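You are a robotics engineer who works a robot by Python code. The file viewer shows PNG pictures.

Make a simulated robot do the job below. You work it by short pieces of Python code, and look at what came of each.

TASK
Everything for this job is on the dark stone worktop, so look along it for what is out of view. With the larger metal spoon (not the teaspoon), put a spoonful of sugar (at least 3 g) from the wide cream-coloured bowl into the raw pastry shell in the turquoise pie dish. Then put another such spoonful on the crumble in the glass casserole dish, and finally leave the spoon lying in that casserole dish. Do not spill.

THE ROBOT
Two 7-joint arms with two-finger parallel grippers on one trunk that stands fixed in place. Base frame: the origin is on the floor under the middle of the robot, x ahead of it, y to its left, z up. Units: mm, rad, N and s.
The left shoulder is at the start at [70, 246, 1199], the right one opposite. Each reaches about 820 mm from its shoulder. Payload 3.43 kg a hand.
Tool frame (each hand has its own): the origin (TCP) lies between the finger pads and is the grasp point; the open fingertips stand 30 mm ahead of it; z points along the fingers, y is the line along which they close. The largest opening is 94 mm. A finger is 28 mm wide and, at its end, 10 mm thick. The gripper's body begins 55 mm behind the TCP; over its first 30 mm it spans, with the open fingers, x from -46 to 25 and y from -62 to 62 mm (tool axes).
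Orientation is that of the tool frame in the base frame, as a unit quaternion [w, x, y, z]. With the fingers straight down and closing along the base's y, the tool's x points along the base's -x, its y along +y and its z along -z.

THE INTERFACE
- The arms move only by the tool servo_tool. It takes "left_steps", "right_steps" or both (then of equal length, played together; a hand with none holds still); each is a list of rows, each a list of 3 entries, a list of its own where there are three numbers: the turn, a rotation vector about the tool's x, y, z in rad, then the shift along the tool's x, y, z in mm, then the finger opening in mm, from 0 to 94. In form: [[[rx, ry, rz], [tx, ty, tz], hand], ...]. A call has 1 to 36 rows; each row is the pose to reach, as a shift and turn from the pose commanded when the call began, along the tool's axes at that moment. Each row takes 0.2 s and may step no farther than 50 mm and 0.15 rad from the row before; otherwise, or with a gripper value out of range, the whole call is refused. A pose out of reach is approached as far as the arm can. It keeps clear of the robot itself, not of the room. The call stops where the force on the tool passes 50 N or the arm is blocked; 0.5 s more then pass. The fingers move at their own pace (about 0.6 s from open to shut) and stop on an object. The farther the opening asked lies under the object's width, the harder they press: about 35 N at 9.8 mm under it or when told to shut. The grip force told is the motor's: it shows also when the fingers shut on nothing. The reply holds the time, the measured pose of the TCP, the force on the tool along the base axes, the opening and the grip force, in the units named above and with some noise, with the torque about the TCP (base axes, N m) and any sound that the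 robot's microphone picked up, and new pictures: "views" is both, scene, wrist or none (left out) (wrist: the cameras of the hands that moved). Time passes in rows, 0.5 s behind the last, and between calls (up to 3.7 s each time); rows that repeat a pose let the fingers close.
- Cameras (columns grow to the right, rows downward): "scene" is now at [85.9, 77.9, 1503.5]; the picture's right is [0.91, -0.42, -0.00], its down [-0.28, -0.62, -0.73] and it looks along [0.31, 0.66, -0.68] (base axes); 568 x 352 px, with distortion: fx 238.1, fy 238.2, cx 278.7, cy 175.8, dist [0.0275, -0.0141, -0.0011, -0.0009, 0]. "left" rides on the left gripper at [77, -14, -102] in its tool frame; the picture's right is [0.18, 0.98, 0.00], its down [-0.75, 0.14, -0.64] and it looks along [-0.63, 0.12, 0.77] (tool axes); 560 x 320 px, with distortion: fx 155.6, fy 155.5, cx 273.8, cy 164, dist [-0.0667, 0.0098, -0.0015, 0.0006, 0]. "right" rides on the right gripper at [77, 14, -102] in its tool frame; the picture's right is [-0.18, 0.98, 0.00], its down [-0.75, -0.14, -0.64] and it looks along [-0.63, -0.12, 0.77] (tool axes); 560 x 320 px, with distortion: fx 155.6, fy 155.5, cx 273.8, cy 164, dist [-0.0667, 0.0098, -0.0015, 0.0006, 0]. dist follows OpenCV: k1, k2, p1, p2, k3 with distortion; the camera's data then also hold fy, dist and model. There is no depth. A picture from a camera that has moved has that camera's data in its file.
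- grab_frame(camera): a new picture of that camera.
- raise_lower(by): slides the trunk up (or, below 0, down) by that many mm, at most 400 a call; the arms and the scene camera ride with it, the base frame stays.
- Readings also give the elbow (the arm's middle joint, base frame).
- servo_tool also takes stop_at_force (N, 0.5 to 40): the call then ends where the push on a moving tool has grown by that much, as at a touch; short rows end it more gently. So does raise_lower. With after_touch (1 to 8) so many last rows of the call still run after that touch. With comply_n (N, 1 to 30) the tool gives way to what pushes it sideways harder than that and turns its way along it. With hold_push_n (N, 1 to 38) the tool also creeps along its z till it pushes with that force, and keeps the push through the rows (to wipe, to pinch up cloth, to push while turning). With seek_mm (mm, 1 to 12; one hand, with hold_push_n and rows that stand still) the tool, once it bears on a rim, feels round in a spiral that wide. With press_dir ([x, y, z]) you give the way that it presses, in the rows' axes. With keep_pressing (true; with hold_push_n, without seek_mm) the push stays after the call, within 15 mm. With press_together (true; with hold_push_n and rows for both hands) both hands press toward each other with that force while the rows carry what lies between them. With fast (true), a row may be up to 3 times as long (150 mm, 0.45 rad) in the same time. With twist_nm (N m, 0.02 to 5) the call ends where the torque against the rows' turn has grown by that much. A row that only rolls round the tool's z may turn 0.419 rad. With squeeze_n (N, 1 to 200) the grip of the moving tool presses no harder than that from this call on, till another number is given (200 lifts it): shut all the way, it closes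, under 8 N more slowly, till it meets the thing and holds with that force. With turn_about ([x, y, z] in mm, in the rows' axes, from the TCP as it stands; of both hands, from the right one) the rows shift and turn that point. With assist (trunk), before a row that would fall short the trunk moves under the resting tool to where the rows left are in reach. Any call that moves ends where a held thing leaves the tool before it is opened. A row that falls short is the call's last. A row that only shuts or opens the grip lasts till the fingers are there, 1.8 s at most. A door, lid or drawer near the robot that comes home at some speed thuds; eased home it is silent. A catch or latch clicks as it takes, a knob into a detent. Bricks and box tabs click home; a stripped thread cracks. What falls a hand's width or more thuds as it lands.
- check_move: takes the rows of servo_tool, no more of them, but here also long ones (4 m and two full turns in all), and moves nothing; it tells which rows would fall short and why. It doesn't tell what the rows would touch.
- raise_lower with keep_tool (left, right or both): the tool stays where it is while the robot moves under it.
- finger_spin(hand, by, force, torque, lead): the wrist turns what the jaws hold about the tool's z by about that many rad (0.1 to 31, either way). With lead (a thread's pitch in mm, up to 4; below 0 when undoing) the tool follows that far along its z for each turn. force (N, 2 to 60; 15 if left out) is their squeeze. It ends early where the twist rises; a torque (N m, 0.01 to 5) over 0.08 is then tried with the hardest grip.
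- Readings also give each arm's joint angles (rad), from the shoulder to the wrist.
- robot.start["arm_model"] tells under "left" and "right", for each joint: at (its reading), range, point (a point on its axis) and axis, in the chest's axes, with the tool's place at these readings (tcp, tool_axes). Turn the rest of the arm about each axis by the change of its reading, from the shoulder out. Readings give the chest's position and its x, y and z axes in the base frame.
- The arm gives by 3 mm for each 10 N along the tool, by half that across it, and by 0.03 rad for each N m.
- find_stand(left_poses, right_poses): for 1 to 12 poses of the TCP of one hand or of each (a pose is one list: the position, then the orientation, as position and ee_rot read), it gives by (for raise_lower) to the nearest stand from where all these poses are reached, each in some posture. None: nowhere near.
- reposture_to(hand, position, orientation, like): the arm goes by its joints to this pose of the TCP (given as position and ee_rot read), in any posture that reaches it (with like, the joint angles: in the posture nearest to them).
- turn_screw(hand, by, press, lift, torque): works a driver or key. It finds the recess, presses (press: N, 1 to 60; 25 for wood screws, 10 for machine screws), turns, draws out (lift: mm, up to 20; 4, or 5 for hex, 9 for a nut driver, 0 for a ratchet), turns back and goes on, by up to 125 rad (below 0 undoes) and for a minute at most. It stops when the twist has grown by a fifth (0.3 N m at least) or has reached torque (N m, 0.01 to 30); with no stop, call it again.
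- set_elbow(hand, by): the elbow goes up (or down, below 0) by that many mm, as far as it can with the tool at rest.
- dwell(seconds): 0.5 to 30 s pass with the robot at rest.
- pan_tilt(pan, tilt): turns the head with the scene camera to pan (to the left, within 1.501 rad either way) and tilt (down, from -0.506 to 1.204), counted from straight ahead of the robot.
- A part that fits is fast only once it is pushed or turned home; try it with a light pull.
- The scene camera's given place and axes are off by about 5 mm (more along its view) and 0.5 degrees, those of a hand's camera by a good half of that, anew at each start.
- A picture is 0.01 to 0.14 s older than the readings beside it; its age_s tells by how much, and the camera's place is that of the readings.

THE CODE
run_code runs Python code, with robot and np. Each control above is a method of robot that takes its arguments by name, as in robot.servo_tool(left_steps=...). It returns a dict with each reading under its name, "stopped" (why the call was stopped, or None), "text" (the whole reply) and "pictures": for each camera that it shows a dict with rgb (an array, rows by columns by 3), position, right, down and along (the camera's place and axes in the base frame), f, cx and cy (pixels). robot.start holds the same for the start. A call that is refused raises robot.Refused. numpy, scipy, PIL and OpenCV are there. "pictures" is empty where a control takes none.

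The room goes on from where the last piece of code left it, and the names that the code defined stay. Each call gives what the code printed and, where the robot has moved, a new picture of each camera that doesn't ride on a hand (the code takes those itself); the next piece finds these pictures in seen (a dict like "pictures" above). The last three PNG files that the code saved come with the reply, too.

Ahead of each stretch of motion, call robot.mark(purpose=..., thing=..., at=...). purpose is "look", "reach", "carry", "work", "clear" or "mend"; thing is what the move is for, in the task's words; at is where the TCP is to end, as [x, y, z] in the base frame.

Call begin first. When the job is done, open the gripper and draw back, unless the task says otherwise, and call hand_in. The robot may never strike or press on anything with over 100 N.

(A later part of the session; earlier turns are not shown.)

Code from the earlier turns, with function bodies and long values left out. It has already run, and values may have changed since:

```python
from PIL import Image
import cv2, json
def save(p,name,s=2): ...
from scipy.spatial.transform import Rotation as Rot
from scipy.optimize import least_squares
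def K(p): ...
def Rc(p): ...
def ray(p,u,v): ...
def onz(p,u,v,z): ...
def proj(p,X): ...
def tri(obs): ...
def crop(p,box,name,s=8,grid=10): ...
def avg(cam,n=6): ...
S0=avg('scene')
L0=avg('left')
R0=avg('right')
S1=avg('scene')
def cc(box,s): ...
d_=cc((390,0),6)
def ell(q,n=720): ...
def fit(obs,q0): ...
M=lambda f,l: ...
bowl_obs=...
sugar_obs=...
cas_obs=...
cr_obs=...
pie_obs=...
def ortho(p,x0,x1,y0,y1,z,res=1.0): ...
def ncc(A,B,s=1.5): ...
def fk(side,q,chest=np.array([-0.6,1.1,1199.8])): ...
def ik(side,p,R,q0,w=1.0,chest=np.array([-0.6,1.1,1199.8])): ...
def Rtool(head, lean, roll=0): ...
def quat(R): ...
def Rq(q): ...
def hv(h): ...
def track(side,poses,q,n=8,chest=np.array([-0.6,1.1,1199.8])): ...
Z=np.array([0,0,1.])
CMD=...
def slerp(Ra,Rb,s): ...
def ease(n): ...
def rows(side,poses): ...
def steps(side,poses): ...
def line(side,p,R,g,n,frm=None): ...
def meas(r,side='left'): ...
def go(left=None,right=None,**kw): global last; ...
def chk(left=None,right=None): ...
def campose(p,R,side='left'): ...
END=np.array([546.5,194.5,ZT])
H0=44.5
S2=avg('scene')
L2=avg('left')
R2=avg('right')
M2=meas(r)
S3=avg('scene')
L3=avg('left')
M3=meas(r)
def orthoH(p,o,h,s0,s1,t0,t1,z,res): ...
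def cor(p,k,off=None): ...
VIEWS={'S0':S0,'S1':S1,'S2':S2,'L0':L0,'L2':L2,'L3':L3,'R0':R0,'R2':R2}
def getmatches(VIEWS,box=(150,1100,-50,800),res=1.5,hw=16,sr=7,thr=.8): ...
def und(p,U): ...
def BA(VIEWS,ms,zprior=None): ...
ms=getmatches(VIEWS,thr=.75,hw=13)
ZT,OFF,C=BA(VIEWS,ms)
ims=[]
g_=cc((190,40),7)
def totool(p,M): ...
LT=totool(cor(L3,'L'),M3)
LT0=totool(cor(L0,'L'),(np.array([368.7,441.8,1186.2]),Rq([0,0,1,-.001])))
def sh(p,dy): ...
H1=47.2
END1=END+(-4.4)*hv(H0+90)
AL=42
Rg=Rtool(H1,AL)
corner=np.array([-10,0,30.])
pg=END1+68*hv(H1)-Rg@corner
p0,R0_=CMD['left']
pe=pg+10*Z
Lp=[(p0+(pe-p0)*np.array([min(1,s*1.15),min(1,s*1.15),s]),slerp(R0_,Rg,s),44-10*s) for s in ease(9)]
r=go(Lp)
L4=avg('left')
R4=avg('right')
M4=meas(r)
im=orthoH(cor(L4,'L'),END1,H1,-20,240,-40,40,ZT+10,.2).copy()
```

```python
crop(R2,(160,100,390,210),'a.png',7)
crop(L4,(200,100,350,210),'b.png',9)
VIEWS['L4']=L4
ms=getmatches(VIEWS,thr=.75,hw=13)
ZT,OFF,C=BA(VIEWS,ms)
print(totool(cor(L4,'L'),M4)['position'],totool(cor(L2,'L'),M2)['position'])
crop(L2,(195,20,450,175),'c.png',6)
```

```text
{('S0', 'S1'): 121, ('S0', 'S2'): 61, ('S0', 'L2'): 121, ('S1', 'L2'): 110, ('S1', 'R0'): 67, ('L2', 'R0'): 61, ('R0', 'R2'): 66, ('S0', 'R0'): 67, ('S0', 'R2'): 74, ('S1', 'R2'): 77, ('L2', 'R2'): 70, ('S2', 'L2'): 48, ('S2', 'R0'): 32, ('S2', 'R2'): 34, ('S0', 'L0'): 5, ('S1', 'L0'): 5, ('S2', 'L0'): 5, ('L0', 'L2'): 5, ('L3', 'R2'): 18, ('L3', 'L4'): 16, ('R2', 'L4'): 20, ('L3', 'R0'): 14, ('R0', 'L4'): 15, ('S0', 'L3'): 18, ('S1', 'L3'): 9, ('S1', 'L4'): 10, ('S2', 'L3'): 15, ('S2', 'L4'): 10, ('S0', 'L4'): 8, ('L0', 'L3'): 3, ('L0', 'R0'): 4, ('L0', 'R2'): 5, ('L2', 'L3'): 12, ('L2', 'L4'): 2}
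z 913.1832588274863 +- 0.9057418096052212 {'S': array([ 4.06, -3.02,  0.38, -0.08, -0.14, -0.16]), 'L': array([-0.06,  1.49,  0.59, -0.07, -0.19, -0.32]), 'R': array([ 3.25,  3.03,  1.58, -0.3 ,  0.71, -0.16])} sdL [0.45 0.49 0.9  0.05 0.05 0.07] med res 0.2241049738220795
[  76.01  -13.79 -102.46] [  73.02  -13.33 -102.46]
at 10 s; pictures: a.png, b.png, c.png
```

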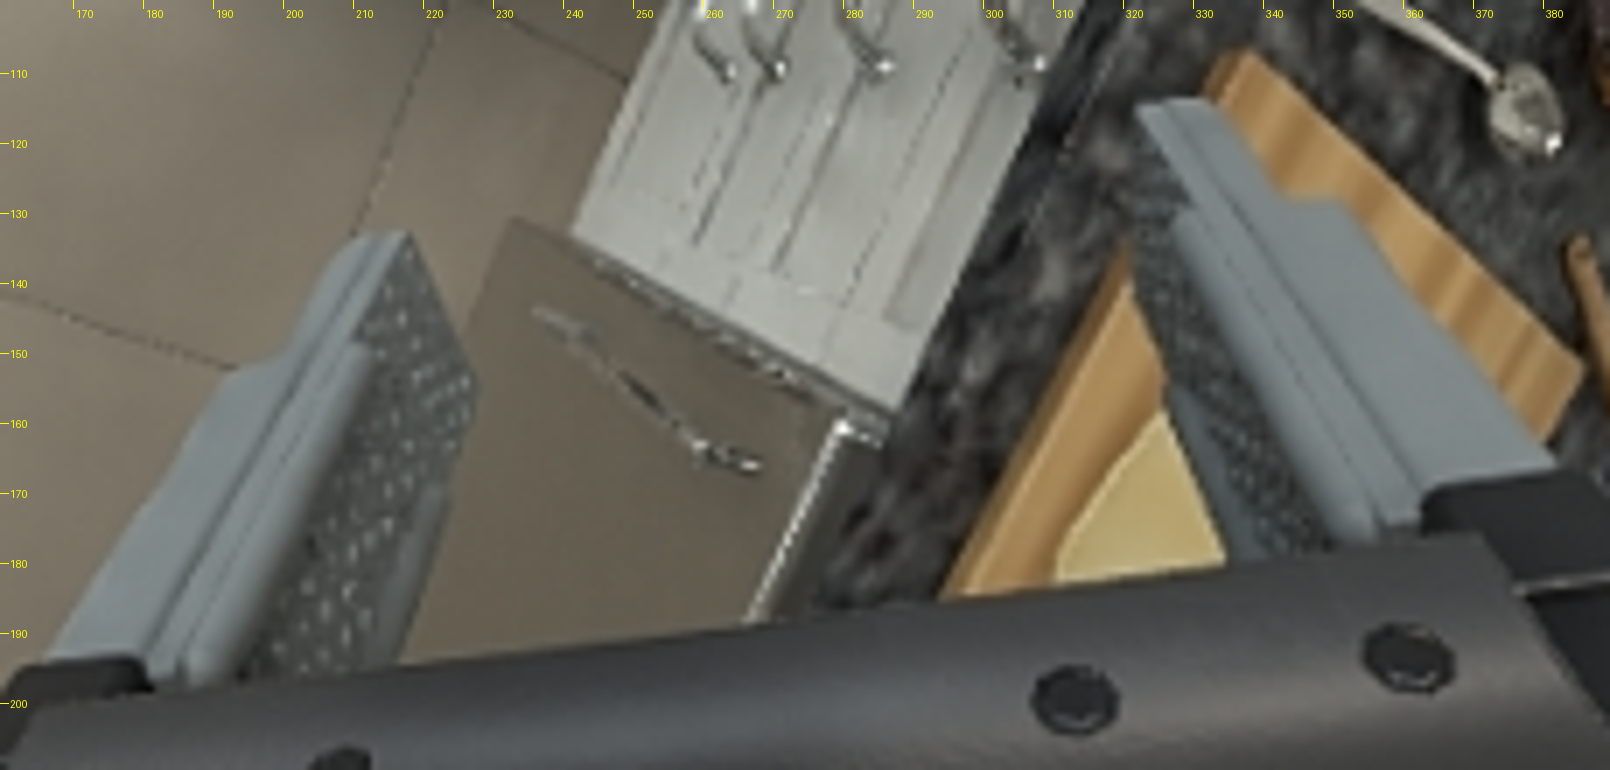

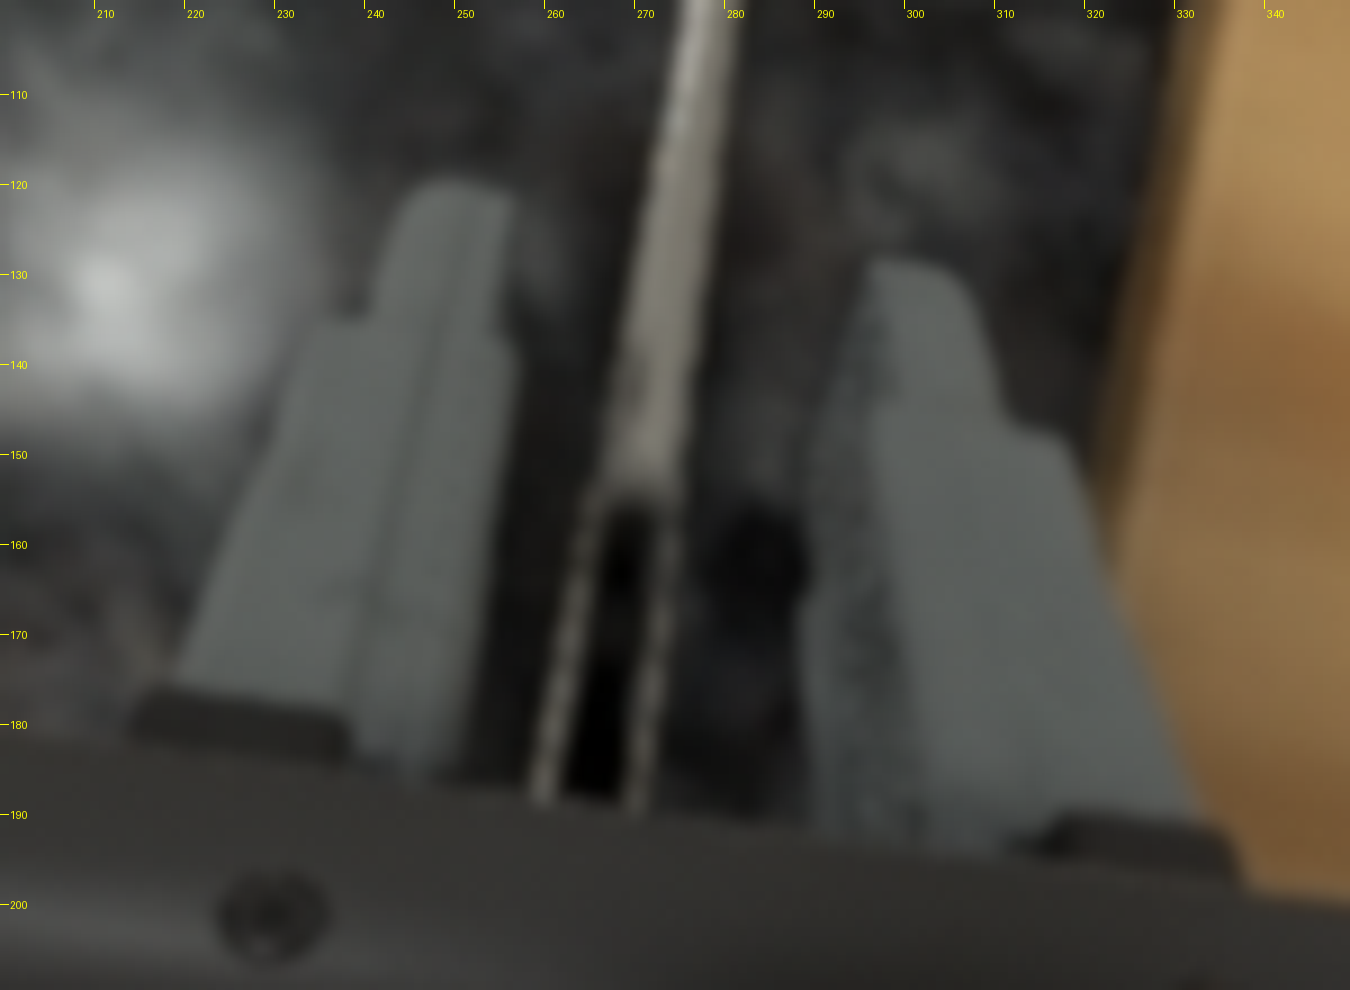

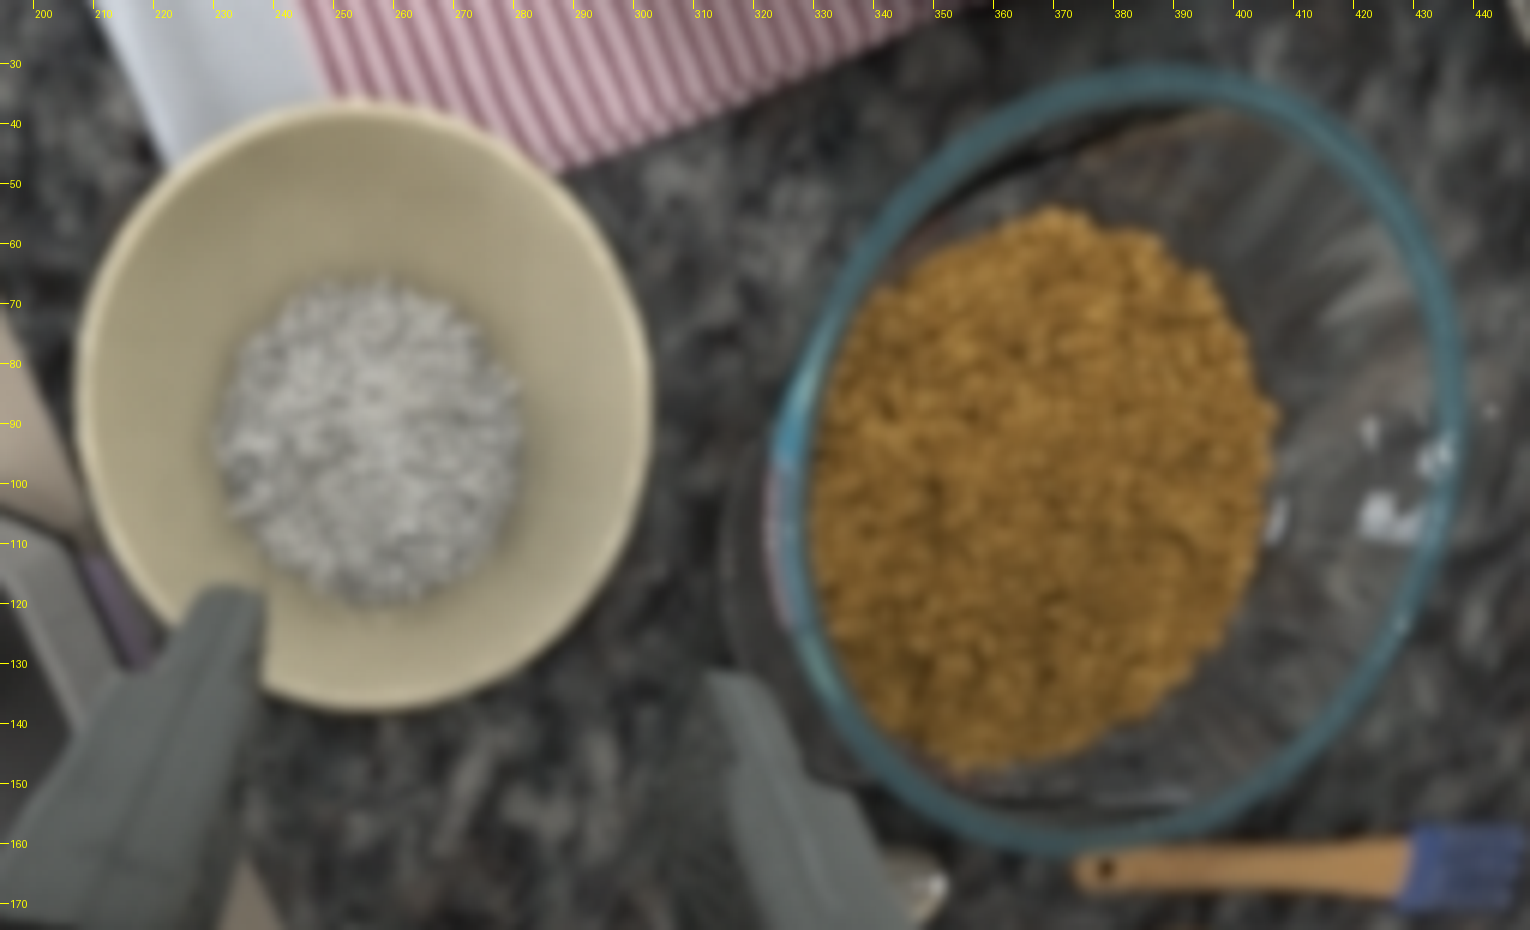

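```python
p0,R0_=CMD['left']
dz=np.r_[2,4,np.arange(5.2,17,1.0)]
Lp=[(p0-d*Z+0.4*hv(H1+90),R0_,26) for d in dz]
r=go(Lp,stop_at_force=2.5)
print(r['text'])
L5=avg('left');M5=meas(r);save(L5,'a.png',2)
```

```text
left pos [587.5 231.  942. ] err [ 0.6  -1.25  6.05] rot err deg [ 0.24 -0.22 -0.17] F [-0.4, 0.8, 0.2] T [0.0, 0.04, 0.0] w 26.0 0.1 
 q [2.251, -0.202, 0.147, 1.696, -1.201, -0.735, -0.661] elbow [308.5, 183.9, 1355.7]
t 13.3 stopped stopped in row 12 (left hand): the force on the tool changed by as much as was asked; the commanded pose now lies on the row's line, as far along as the tool got chest [-0.8, 0.8, 1199.4] ["left joints allow a turn about the tool's z of: [2.443, -0.698]", "stopped in row 12 (left hand): the force on the tool changed by as much as was asked; the commanded pose now lies on the row's line, as far along as the tool got"]
time_s: 13.3
left_position: [587.5, 231.0, 942.0]
left_ee_rot: [-0.144, 0.855, 0.372, 0.331]
left_wrist_force: [-0.4, 0.8, 0.2]
left_ft_torque: [0.0, 0.04, 0.0]
left_gripper_width: 26.0
left_finger_force: 0.1
left_joint angles: [2.251, -0.202, 0.147, 1.696, -1.201, -0.735, -0.661]
left_elbow: [308.5, 183.9, 1355.7]
right_position: [539.6, -119.6, 1126.9]
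right_ee_rot: [-0.125, 0.031, 0.962, 0.24]
right_wrist_force: [0.5, 0.0, -0.2]
right_ft_torque: [-0.03, 0.03, -0.02]
right_gripper_width: 93.9
right_finger_force: 0.0
right_joint angles: [1.866, 0.656, 1.388, 1.365, 1.77, 1.798, -2.955]
right_elbow: [308.9, -398.2, 1267.8]
left joints allow a turn about the tool's z of: [2.443, -0.698]
trunk travel left (down, up): [-779.0, 61.0]
chest position: [-0.8, 0.8, 1199.4]
chest axes: [[1.0, 0.0, 0.0], [0.0, 1.0, 0.0001], [0.0, -0.0001, 1.0]]
head pan, tilt: [0.351, 0.749]
stopped in row 12 (left hand): the force on the tool changed by as much as was asked; the commanded pose now lies on the row's line, as far along as the tool got
at 13 s; pictures: scene, a.png
```

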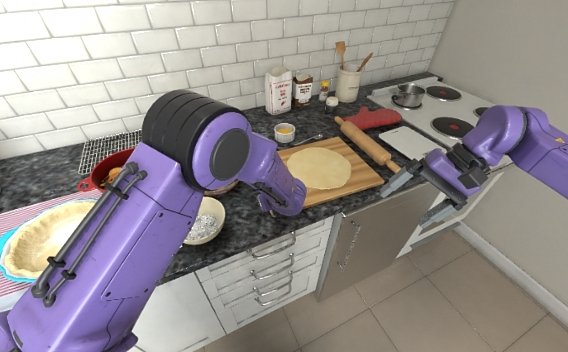

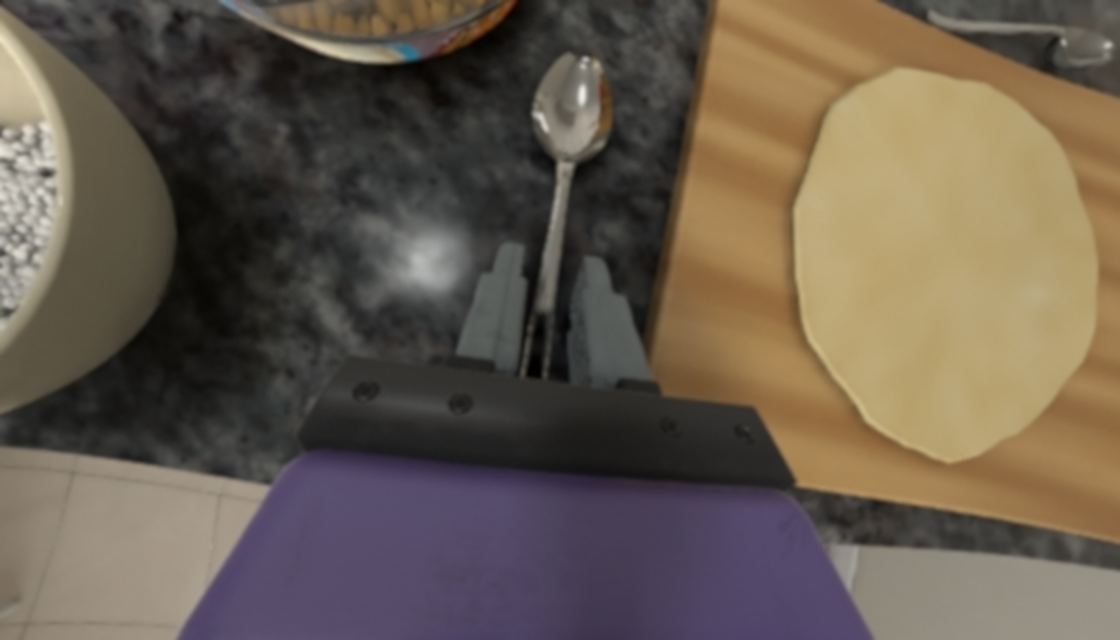

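```python
pc=Lp[-1][0].copy();pc[2]=942.0;CMD['left']=(pc,Rg.copy())
pe=pc+0.3*Z+0.7*hv(H1+90)
r=go([(pe,Rg,18),(pe,Rg,10),(pe,Rg,0)])
L6=avg('left');R6=avg('right');S6=avg('scene');M6=meas(r)
Image.fromarray(np.hstack([np.asarray(crop(p,(230,10,330,200),'t.png',6)) for p in (L5,L6)])).save('a.png');crop(R6,(320,40,440,140),'c.png',8)
```

```text
left pos [587.3 233.7 940.9] err [ 0.91  0.97 -1.4 ] rot err deg [ 0.24 -0.22 -0.17] F [-0.3, 0.3, 0.8] T [-0.03, 0.01, -0.04] w 8.4 31.3 
 q [2.253, -0.202, 0.143, 1.702, -1.206, -0.73, -0.66] elbow [310.0, 185.6, 1354.6]
t 14.2 stopped None chest [-0.6, 0.8, 1199.4] ["left joints allow a turn about the tool's z of: [2.443, -0.698]"]
at 14 s; pictures: scene, t.png, a.png, c.png
```

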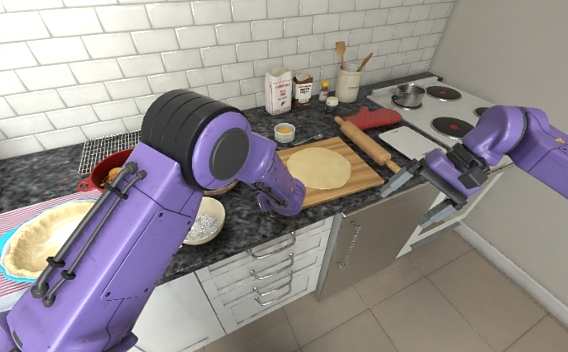

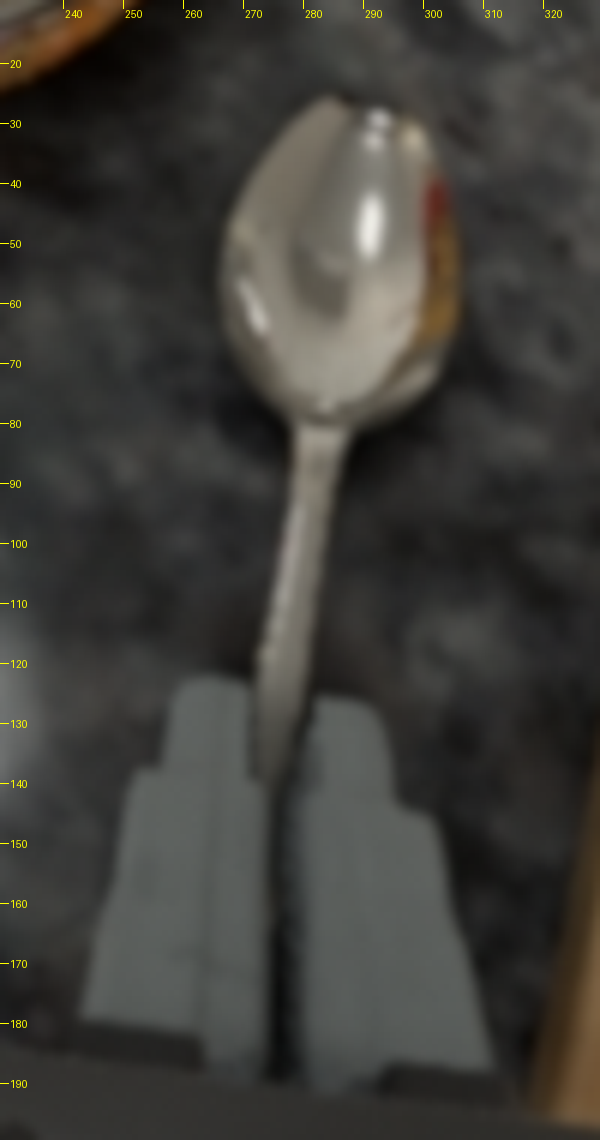

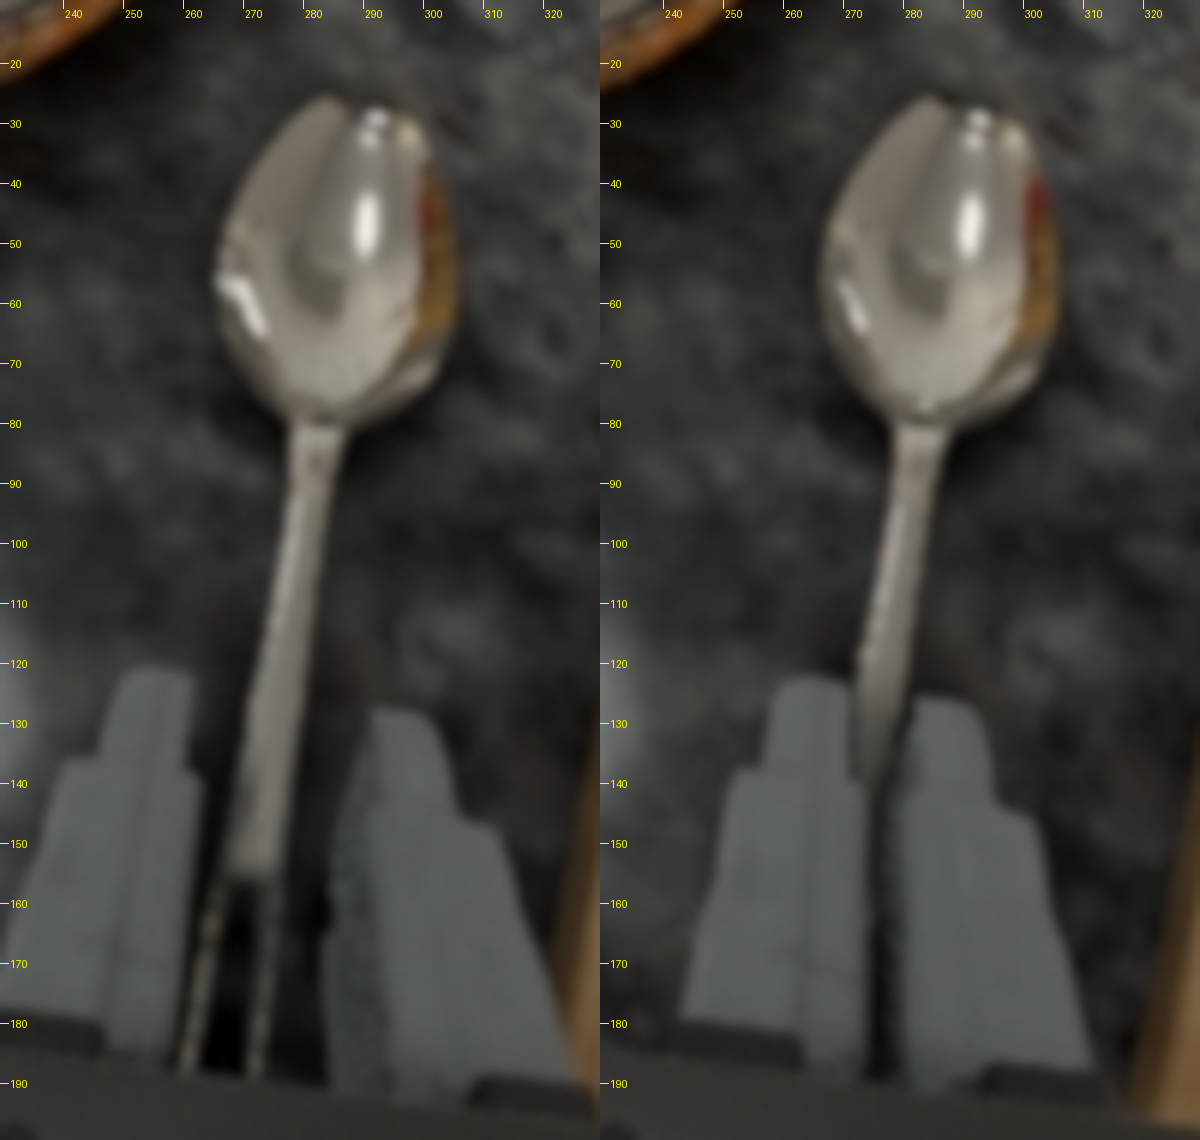

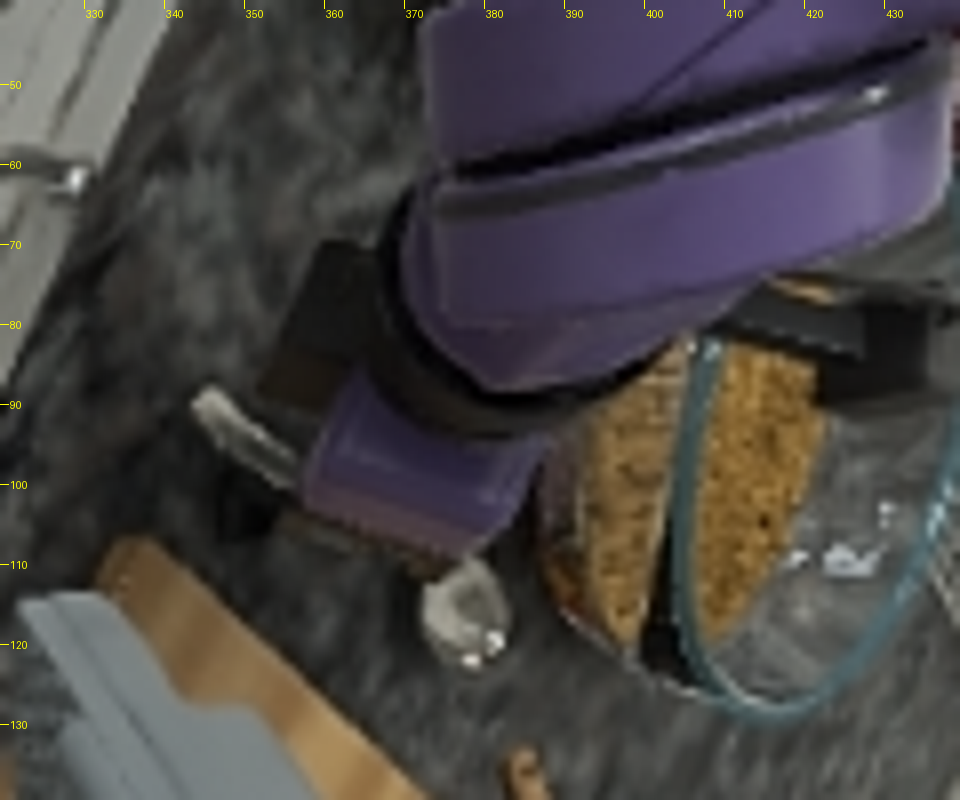

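```python
h_=cc((195,20),6);t3=cc((0,0),3)
name={id(v):k for k,v in VIEWS.items()}
cv=lambda obs:[(C[name[id(p)]],pts) for p,pts in obs]
bo=cv(bowl_obs)+[(C['L2'],M(h_,[(73,390),(110,250),(200,150),(350,97),(500,137),(610,245),(655,410),(620,555),(520,672),(370,712),(130,570)])),
 (C['L3'],M(t3,[(5,178),(100,140),(200,129),(300,148),(385,220),(424,340),(395,440),(310,530),(165,568),(30,535)]))]
print('bowl rim',fit(bo,[430,375,980,75]))
so=cv(sugar_obs)+[(C['L2'],M(h_,[(218,450),(245,350),(310,290),(400,283),(480,335),(522,440),(490,545),(390,602),(280,560)])),
 (C['L3'],M(t3,[(198,362),(235,308),(290,280),(350,276),(400,300),(207,420),(250,478),(305,492)]))]
print('sugar',fit(so,[430,375,930,50]))
co=cv(cas_obs)+[(C['L2'],M(h_,[(795,520),(825,340),(920,180),(1060,93),(1170,77),(1330,130),(1420,260),(1450,450),(1400,630),(1270,780),(1080,840),(920,790),(820,660)]))]
print('cas',fit(co,[637,453,975,105]))
cro=cv(cr_obs)+[(C['L2'],M(h_,[(880,290),(960,243),(1060,208),(1160,240),(1240,330),(1275,450),(1245,600),(1150,715),(1040,760),(930,755)]))]
print('crumble',fit(cro,[637,453,935,85]))
print('pie',fit(cv(pie_obs),[270,690,960,120]))
crop(L4,(0,0,130,220),'a.png',5);crop(R2,(365,0,445,70),'b.png',12);crop(L3,(0,30,170,200),'c.png',6)
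```

```text
bowl rim (array([430.74, 373.34, 981.03,  75.01]), np.float64(0.76))
sugar (array([430.13, 374.13, 936.83,  46.8 ]), np.float64(0.75))
cas (array([633.9 , 451.54, 983.37, 103.8 ]), np.float64(0.51))
crumble (array([633.12, 451.02, 941.95,  85.03]), np.float64(0.89))
pie (array([273.44, 686.6 , 965.51, 120.78]), np.float64(1.24))
at 14 s; pictures: a.png, b.png, c.png
```

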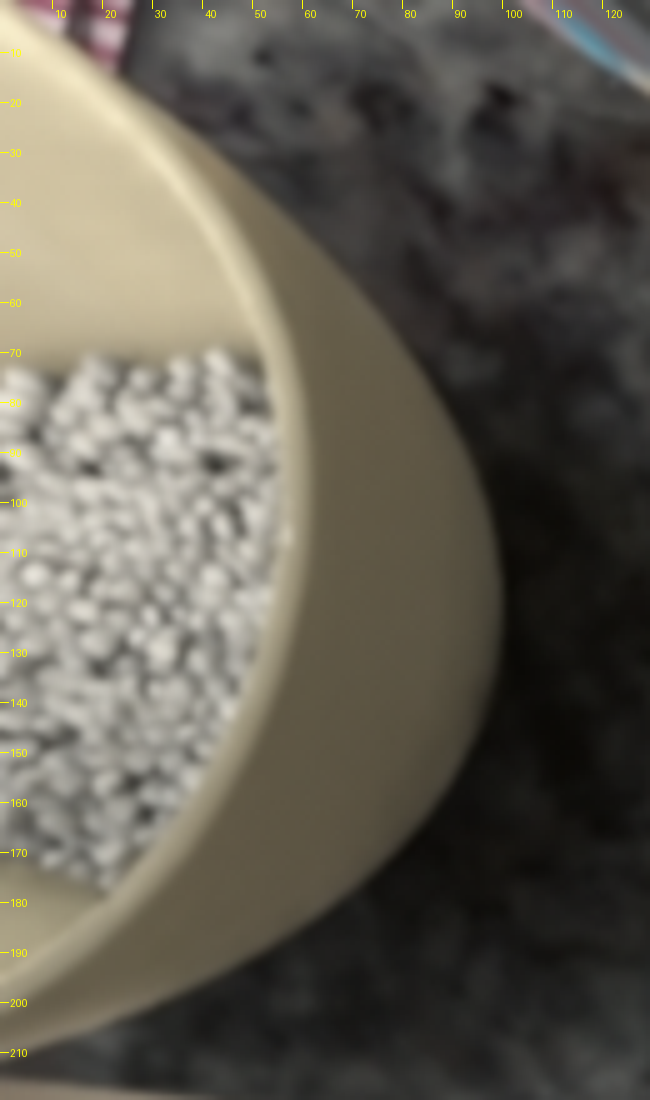

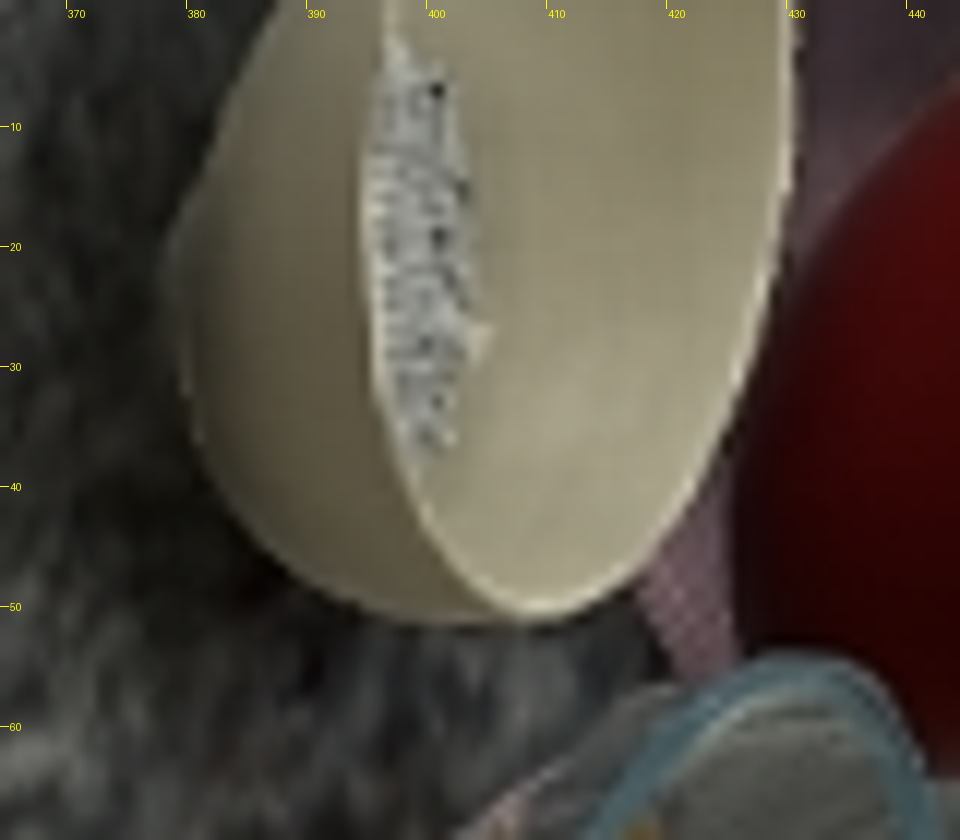

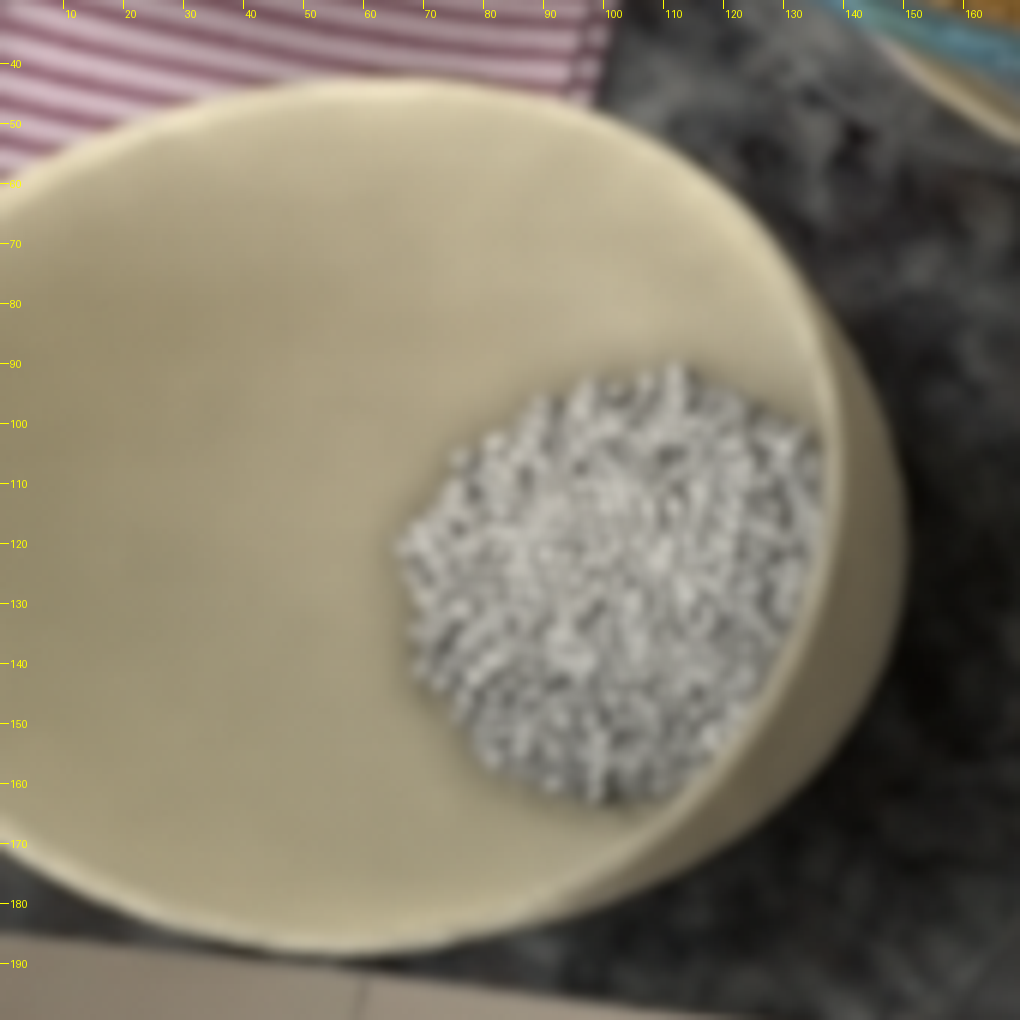

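```python
B=np.array([430.5,373.6,0]);CAS=np.array([633.7,451.4,0]);PIE=np.array([273.,686.6,0])
sil={'L4':M(cc((0,0),5),[(210,148),(300,225),(370,300),(430,385),(475,470),(498,550),(503,620),(490,700),(455,770),(400,845),(320,920),(200,988),(80,1035)]),
'R2':M(cc((365,0),12),[(278,5),(240,80),(205,165),(180,215),(165,270),(180,360),(200,450),(250,535),(330,597),(420,625)]),
'L3':M(cc((0,30),6),[(850,350),(890,440),(908,540),(890,650),(830,750),(740,835),(640,890)]),
'R0':M(d_,[(440,15),(350,85),(270,180),(205,300),(180,410),(195,510)])}
zs=np.arange(913,984,4.)
for k,pts in sil.items():
    rr=np.array([[np.linalg.norm((onz(C[k],*u,z)-B)[:2]) for z in zs] for u in pts]);print(k,rr.min(0).round(1))
print('  ',zs)
# spoon rim overlay
def spoon_rim(s0,s1,w,h0,h1,n=60):
    t=np.linspace(0,2*np.pi,n,endpoint=False);u=np.cos(t);s=(s0+s1)/2+(s1-s0)/2*u
    y=w/2*np.sin(t)*(1-.17*u)/1.014;h=h0+(h1-h0)*(u+1)/2
    return END1+s[:,None]*hv(H1)+y[:,None]*hv(H1+90)+h[:,None]*Z
def over(p,box,X,s=10,col=(255,0,0)):
    im=np.array(Image.fromarray(np.asarray(p['rgb']).astype(np.uint8)).crop(box).resize(((box[2]-box[0])*s,(box[3]-box[1])*s),Image.BICUBIC))
    for u,v in proj(p,X): cv2.circle(im,(int((u-box[0]+.5)*s),int((v-box[1]+.5)*s)),1,col,-1)
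    return im
X=spoon_rim(130,191,41,14,12)+.3*hv(H1+90)
ims=[]
for k,hw in(('L4',32),('L3',24),('R2',12),('S0',12),('S1',12),('R0',16)):
    u,v=proj(C[k],X.mean(0))[0].round().astype(int);ims.append(over(C[k],(u-hw,v-hw,u+hw,v+hw),X,192//hw))
Image.fromarray(np.vstack([np.hstack(ims[:3]),np.hstack(ims[3:])])).save('a.png')
```

```text
L4 [33.5 37.4 41.3 45.2 48.8 52.5 56.2 59.7 63.  65.2 67.6 69.4 71.  72.4 73.1 74.1 75.7 77.7]
R2 [24.  30.2 36.4 42.6 47.2 51.6 54.8 58.6 61.4 64.7 68.5 70.  71.5 73.7 76.5 79.8 83.7 88. ]
L3 [40.8 43.6 46.4 49.2 52.  54.8 57.3 59.9 62.5 65.1 67.4 69.3 70.5 71.8 73.3 74.9 76.7 78.6]
R0 [35.9 39.2 42.5 45.8 49.1 52.4 55.8 59.  61.7 64.6 67.4 69.1 71.1 73.1 75.4 77.7 80.1 82.7]
   [913. 917. 921. 925. 929. 933. 937. 941. 945. 949. 953. 957. 961. 965. 969. 973. 977. 981.]
at 14 s; pictures: a.png
```

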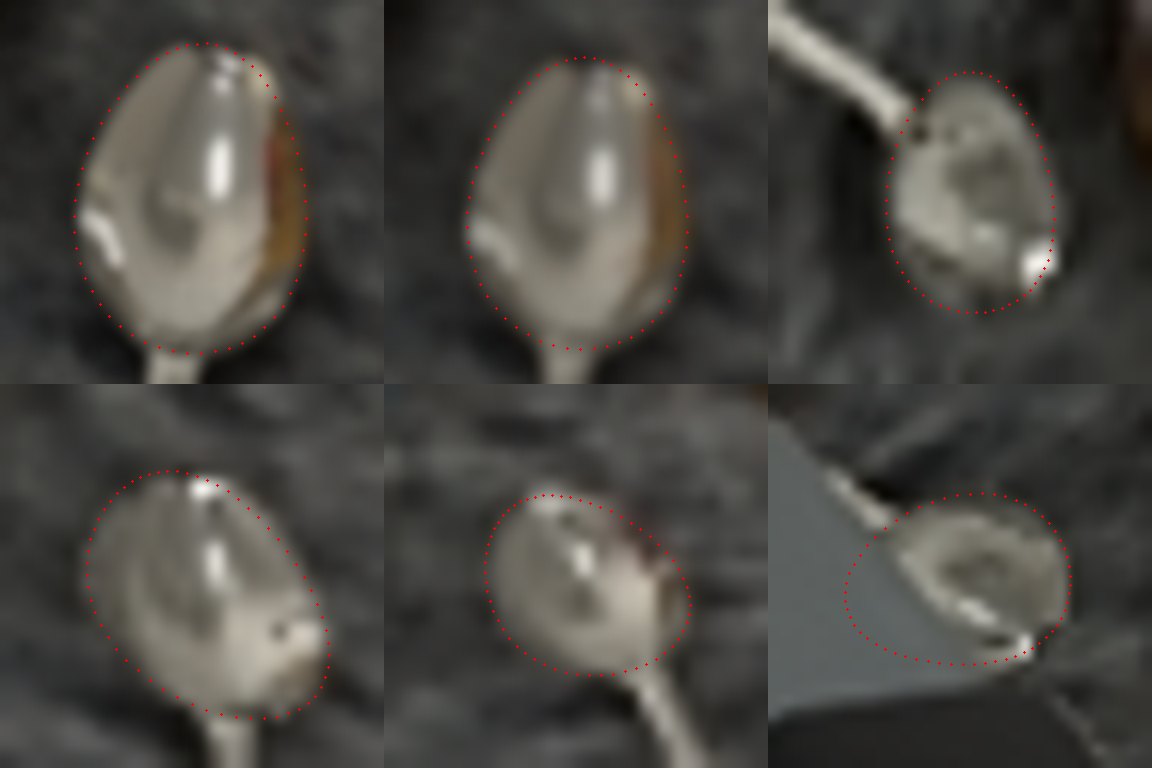

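```python
print(L5['position'],L6['position'],M5[0],M6[0],CMD['left'][0])
for p,Mx in((L5,M5),(L6,M6),(L6,CMD['left'])):print(totool(cor(p,'L'),Mx)['position'])
PG,RG=CMD['left'][0].copy(),CMD['left'][1].copy()
def sp(s,t,h): return RG.T@(END1+s*hv(H1)+(t+.3)*hv(H1+90)+h*Z-PG)
TIP=sp(191,0,13);MID=sp(159,0,13);print(TIP,MID)
RIM=(spoon_rim(130,191,41,14,13)+.3*hv(H1+90)-PG)@RG
LT6=totool(cor(L6,'L'),(PG,RG))
def Rsp(head,pitch,roll=0):
    R=Rtool(head,AL-pitch);ax=R@(RG.T@hv(H1));return Rot.from_rotvec(ax*np.radians(roll)).as_matrix()@R
def pose(P,head,pitch,roll=0,pt=None,g=0):
    R=Rsp(head,pitch,roll);return (np.array(P,float)-R@(TIP if pt is None else pt),R,g)
prof=np.array([sp(s,0,h) for s,h in[(191,13),(186,8.5),(178,4),(168,1),(157,0),(146,1.3),(137,5.5),(130,12),(118,15),(100,14),(84,11),(69,8),(53,4),(33,0),(0,0)]])
fing=np.array([[14,0,-55],[14,0,29],[-14,0,29],[-14,0,-55],[-46,0,-55],[-46,0,-85],[25,0,-85],[25,0,-55],[14,0,-55]],float)
from scipy.interpolate import PchipInterpolator as PC, CubicSpline as CS
HB=75
key=np.array([(-30,952,60),(-29,938,60),(-23,928,56),(-12,924,50),(0,923,44),(14,924.3,38),(28,928.5,33),(40,935,29.5),(50,944,24.5),(57,955,18.5),(60,970,11.5),(58,987,4),(54,1005,0)],float)
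inner=np.array([(0,919),(15,920.5),(30,925),(40,930),(47,935),(57,945),(63.5,953),(67,961),(70.5,973),(72,981),(75,981),(74,973),(70.5,961),(67.5,953),(61.5,945),(55,937),(47,929),(30,917),(30,913)],float)
def draw(ps,c,head,shape,name,extra=None):
    im=np.full((900,1200,3),255,np.uint8);f=lambda a:np.c_[(a[:,0]+180)*4,(1125-a[:,1])*4].astype(np.int32)
    for sg in(1,-1):cv2.polylines(im,[f(shape*[sg,1])],False,(0,0,0),2)
    if extra is not None: cv2.polylines(im,[f(np.array(extra))],False,(150,150,0),2)
    for p,R,g in ps:
        for Q,col in((prof,(255,0,0)),(fing,(0,0,255)),(RIM,(0,160,0))):
            W=Q@R.T+p-c;cv2.polylines(im,[f(np.c_[W@hv(head),W[:,2]])],False,col,1)
    Image.fromarray(im).save(name)
def dense(Q): return np.vstack([np.linspace(a,b,20) for a,b in zip(Q,Q[1:])])
ps=[pose(B+k[0]*hv(HB)+k[1]*Z,HB,k[2]) for k in key]
for (p,R,g),k in zip(ps,key):
    out=[]
    for Q in(prof,fing):
        W=dense(Q)@R.T+p-B;out.append(np.hypot(W@hv(HB)+73.5,W[:,2]-980).min()-1.5)
    print(k,np.round(out,1))
draw(ps,B,HB,inner,'a.png',[(-47,937),(47,937)])
q=np.array(r['left_joint angles'])
track('left',[('lift',PG+100*Z,RG),('dip',*ps[0][:2]),('mid',*ps[4][:2]),('out',*ps[-1][:2]),('pie',*pose(PIE+1000*Z,100,0,pt=MID)[:2]),('pour',*pose(PIE+950*Z,100,60)[:2])],q)
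for nm,(ka,kb) in {'L3R0':('L3','R0'),'L3L4':('L3','L4'),'L2L3':('L2','L3')}.items():
    for dx,dy in[(0,0),(-20,10),(0,22),(0,-20)]:
        bx=(B[0]+dx-15,B[0]+dx+15,B[1]+dy-15,B[1]+dy+15)
        print(nm,dx,dy,max((round(float(ncc(ortho(C[ka],*bx,z,.5),ortho(C[kb],*bx,z,.5),2)),2),z) for z in np.arange(925,950,.5)))
```

```text
[ 569.4  232.9 1069.4] [ 569.7  234.6 1069.6] [587.5 231.  942. ] [587.3 233.7 940.9] [586.39 232.73 942.3 ]
[  76.18  -14.31 -102.07]
[  76.77  -13.26 -103.29]
[  76.26  -13.3  -101.77]
[ 90.01   0.8  102.75] [66.22  0.8  81.34]
[-30. 952.  60.] [10.5 64.4]
[-29. 938.  60.] [ 9.6 50.4]
[-23. 928.  56.] [12.4 36.8]
[-12. 924.  50.] [11.1 26.3]
[  0. 923.  44.] [ 9.1 17.9]
[ 14.  924.3  38. ] [ 7.  10.6]
[ 28.  928.5  33. ] [7.2 5.5]
[ 40.  935.   29.5] [10.1  3.8]
[ 50.  944.   24.5] [10.3  2.2]
[ 57.  955.   18.5] [8.5 4.3]
[ 60.  970.   11.5] [7.3 4.7]
[ 58. 987.   4.] [7.2 2.8]
[  54. 1005.    0.] [16.6  8.8]
lift [ 2.49 -0.07  0.25  1.76 -1.02 -0.88 -0.89] err 0.0 elbow [ 267.  219. 1412.] wrist [ 500.  139. 1183.]
dip [ 2.95  0.93  0.12  2.06 -0.32 -1.35 -1.09] err 0.0 elbow [ 132.  477. 1368.] wrist [ 423.  349. 1258.]
mid [ 2.83  0.73  0.14  2.18 -0.63 -1.1  -0.95] err 0.0 elbow [ 163.  437. 1399.] wrist [ 409.  297. 1219.]
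out [ 2.71 -0.01  0.25  2.28 -0.93 -1.05 -0.3 ] err 0.0 elbow [ 216.  236. 1451.] wrist [ 376.  172. 1162.]
pie [ 2.84  0.35 -0.66  2.25 -1.4  -0.78 -0.49] err 0.0 elbow [ 171.  363. 1447.] wrist [ 312.  459. 1157.]
pour [ 2.95  0.61 -1.03  1.54  0.49 -1.47 -2.11] err 0.0 elbow [ 127.  433. 1416.] wrist [ 271.  691. 1256.]
L3R0 0 0 (0.58, np.float64(937.5))
L3R0 -20 10 (0.59, np.float64(937.5))
L3R0 0 22 (0.53, np.float64(937.5))
L3R0 0 -20 (0.46, np.float64(937.0))
L3L4 0 0 (0.65, np.float64(936.5))
L3L4 -20 10 (0.29, np.float64(933.5))
L3L4 0 22 (0.45, np.float64(936.0))
L3L4 0 -20 (0.48, np.float64(938.0))
L2L3 0 0 (0.4, np.float64(937.0))
L2L3 -20 10 (0.39, np.float64(938.0))
L2L3 0 22 (0.46, np.float64(938.0))
L2L3 0 -20 (0.36, np.float64(937.5))
at 14 s; pictures: a.png
```

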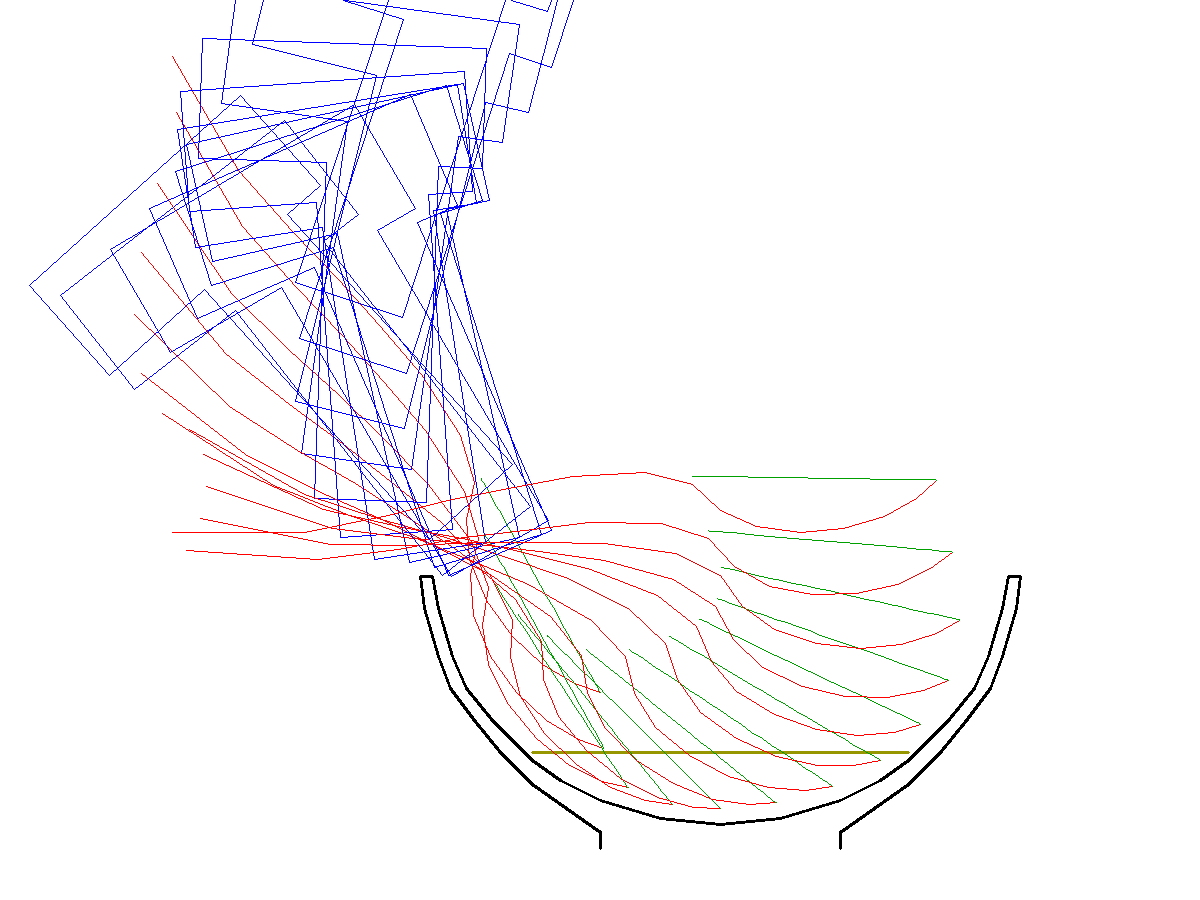

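```python
HB=80
def spl(keys,n,w=None,easeit=True):
    keys=np.array(keys,float);w=np.ones(keys.shape[1]) if w is None else np.array(w,float)
    d=np.r_[0,np.cumsum(np.linalg.norm(np.diff(keys,axis=0)*w,axis=1))];d/=d[-1]
    if easeit:
        v=np.minimum(1,np.minimum(np.arange(n)+.6,np.arange(n)[::-1]+.6)/3.5);s=np.cumsum(v)/v.sum()
    else: s=np.linspace(0,1,n+1)[1:]
    return PC(d,keys)(np.clip(s,0,1))
def path(keys,n,pt=None,**k): return [pose(x[:3],x[3],x[4],x[5] if len(x)>5 else 0,pt=pt) for x in spl(keys,n,[1,1,1,2,2,1.5][:len(keys[0])],**k)]
def bk(rho,z,pitch,h=None,t=0):
    h=HB if h is None else h;return [*(B+rho*hv(h)+t*hv(h+90)+z*Z),h,pitch]
T0=PG+RG@TIP
Lp=path([[*T0,H1,0],[*(T0+[-2,0,30]),H1,1],[*(T0+[-35,0,82]),52,8],[540,340,1020,66,30],[455,344,1008,77,48],bk(-27,962,54)],22)
chk(Lp)
if 'every row is in reach' in robot.check_move(left_steps=rows('left',Lp))['text']:
    robot.mark(purpose='carry',thing='larger metal spoon to the sugar bowl',at=Lp[-1][0].tolist())
    r=go(Lp)
    L7=avg('left');R7=avg('right');S7=avg('scene');M7=meas(r)
    Image.fromarray(np.hstack([over({**LT6,'rgb':p['rgb']},(230,10,330,150),RIM,6) for p in (L6,L7)])).save('a.png')
    Image.fromarray(over(cor(L7,'L'),(0,0,560,320),np.vstack([ell([*B[:2],981,75],90),ell([*B[:2],937,47],60)]),3)).save('b.png')
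    crop(R7,(360,0,500,100),'c.png',8)
```

```text
L steps (np.float64(25.11101530207061), 0.08186620524172887) 22
every row is in reach
left pos [ 413.5  281.  1081.1] err [ 0.05 -0.49 -0.12] rot err deg [ 0.34 -0.16  0.23] F [-0.2, 0.6, -1.6] T [0.0, -0.03, -0.05] w 8.4 31.9 
 q [2.958, 0.747, 0.105, 2.103, -0.319, -1.215, -1.037] elbow [136.9, 441.2, 1404.0]
t 19.0 stopped None chest [-0.7, 0.8, 1199.7] ["left joints allow a turn about the tool's z of: [2.443, -4.014]"]
at 19 s; pictures: scene, a.png, b.png, c.png
```

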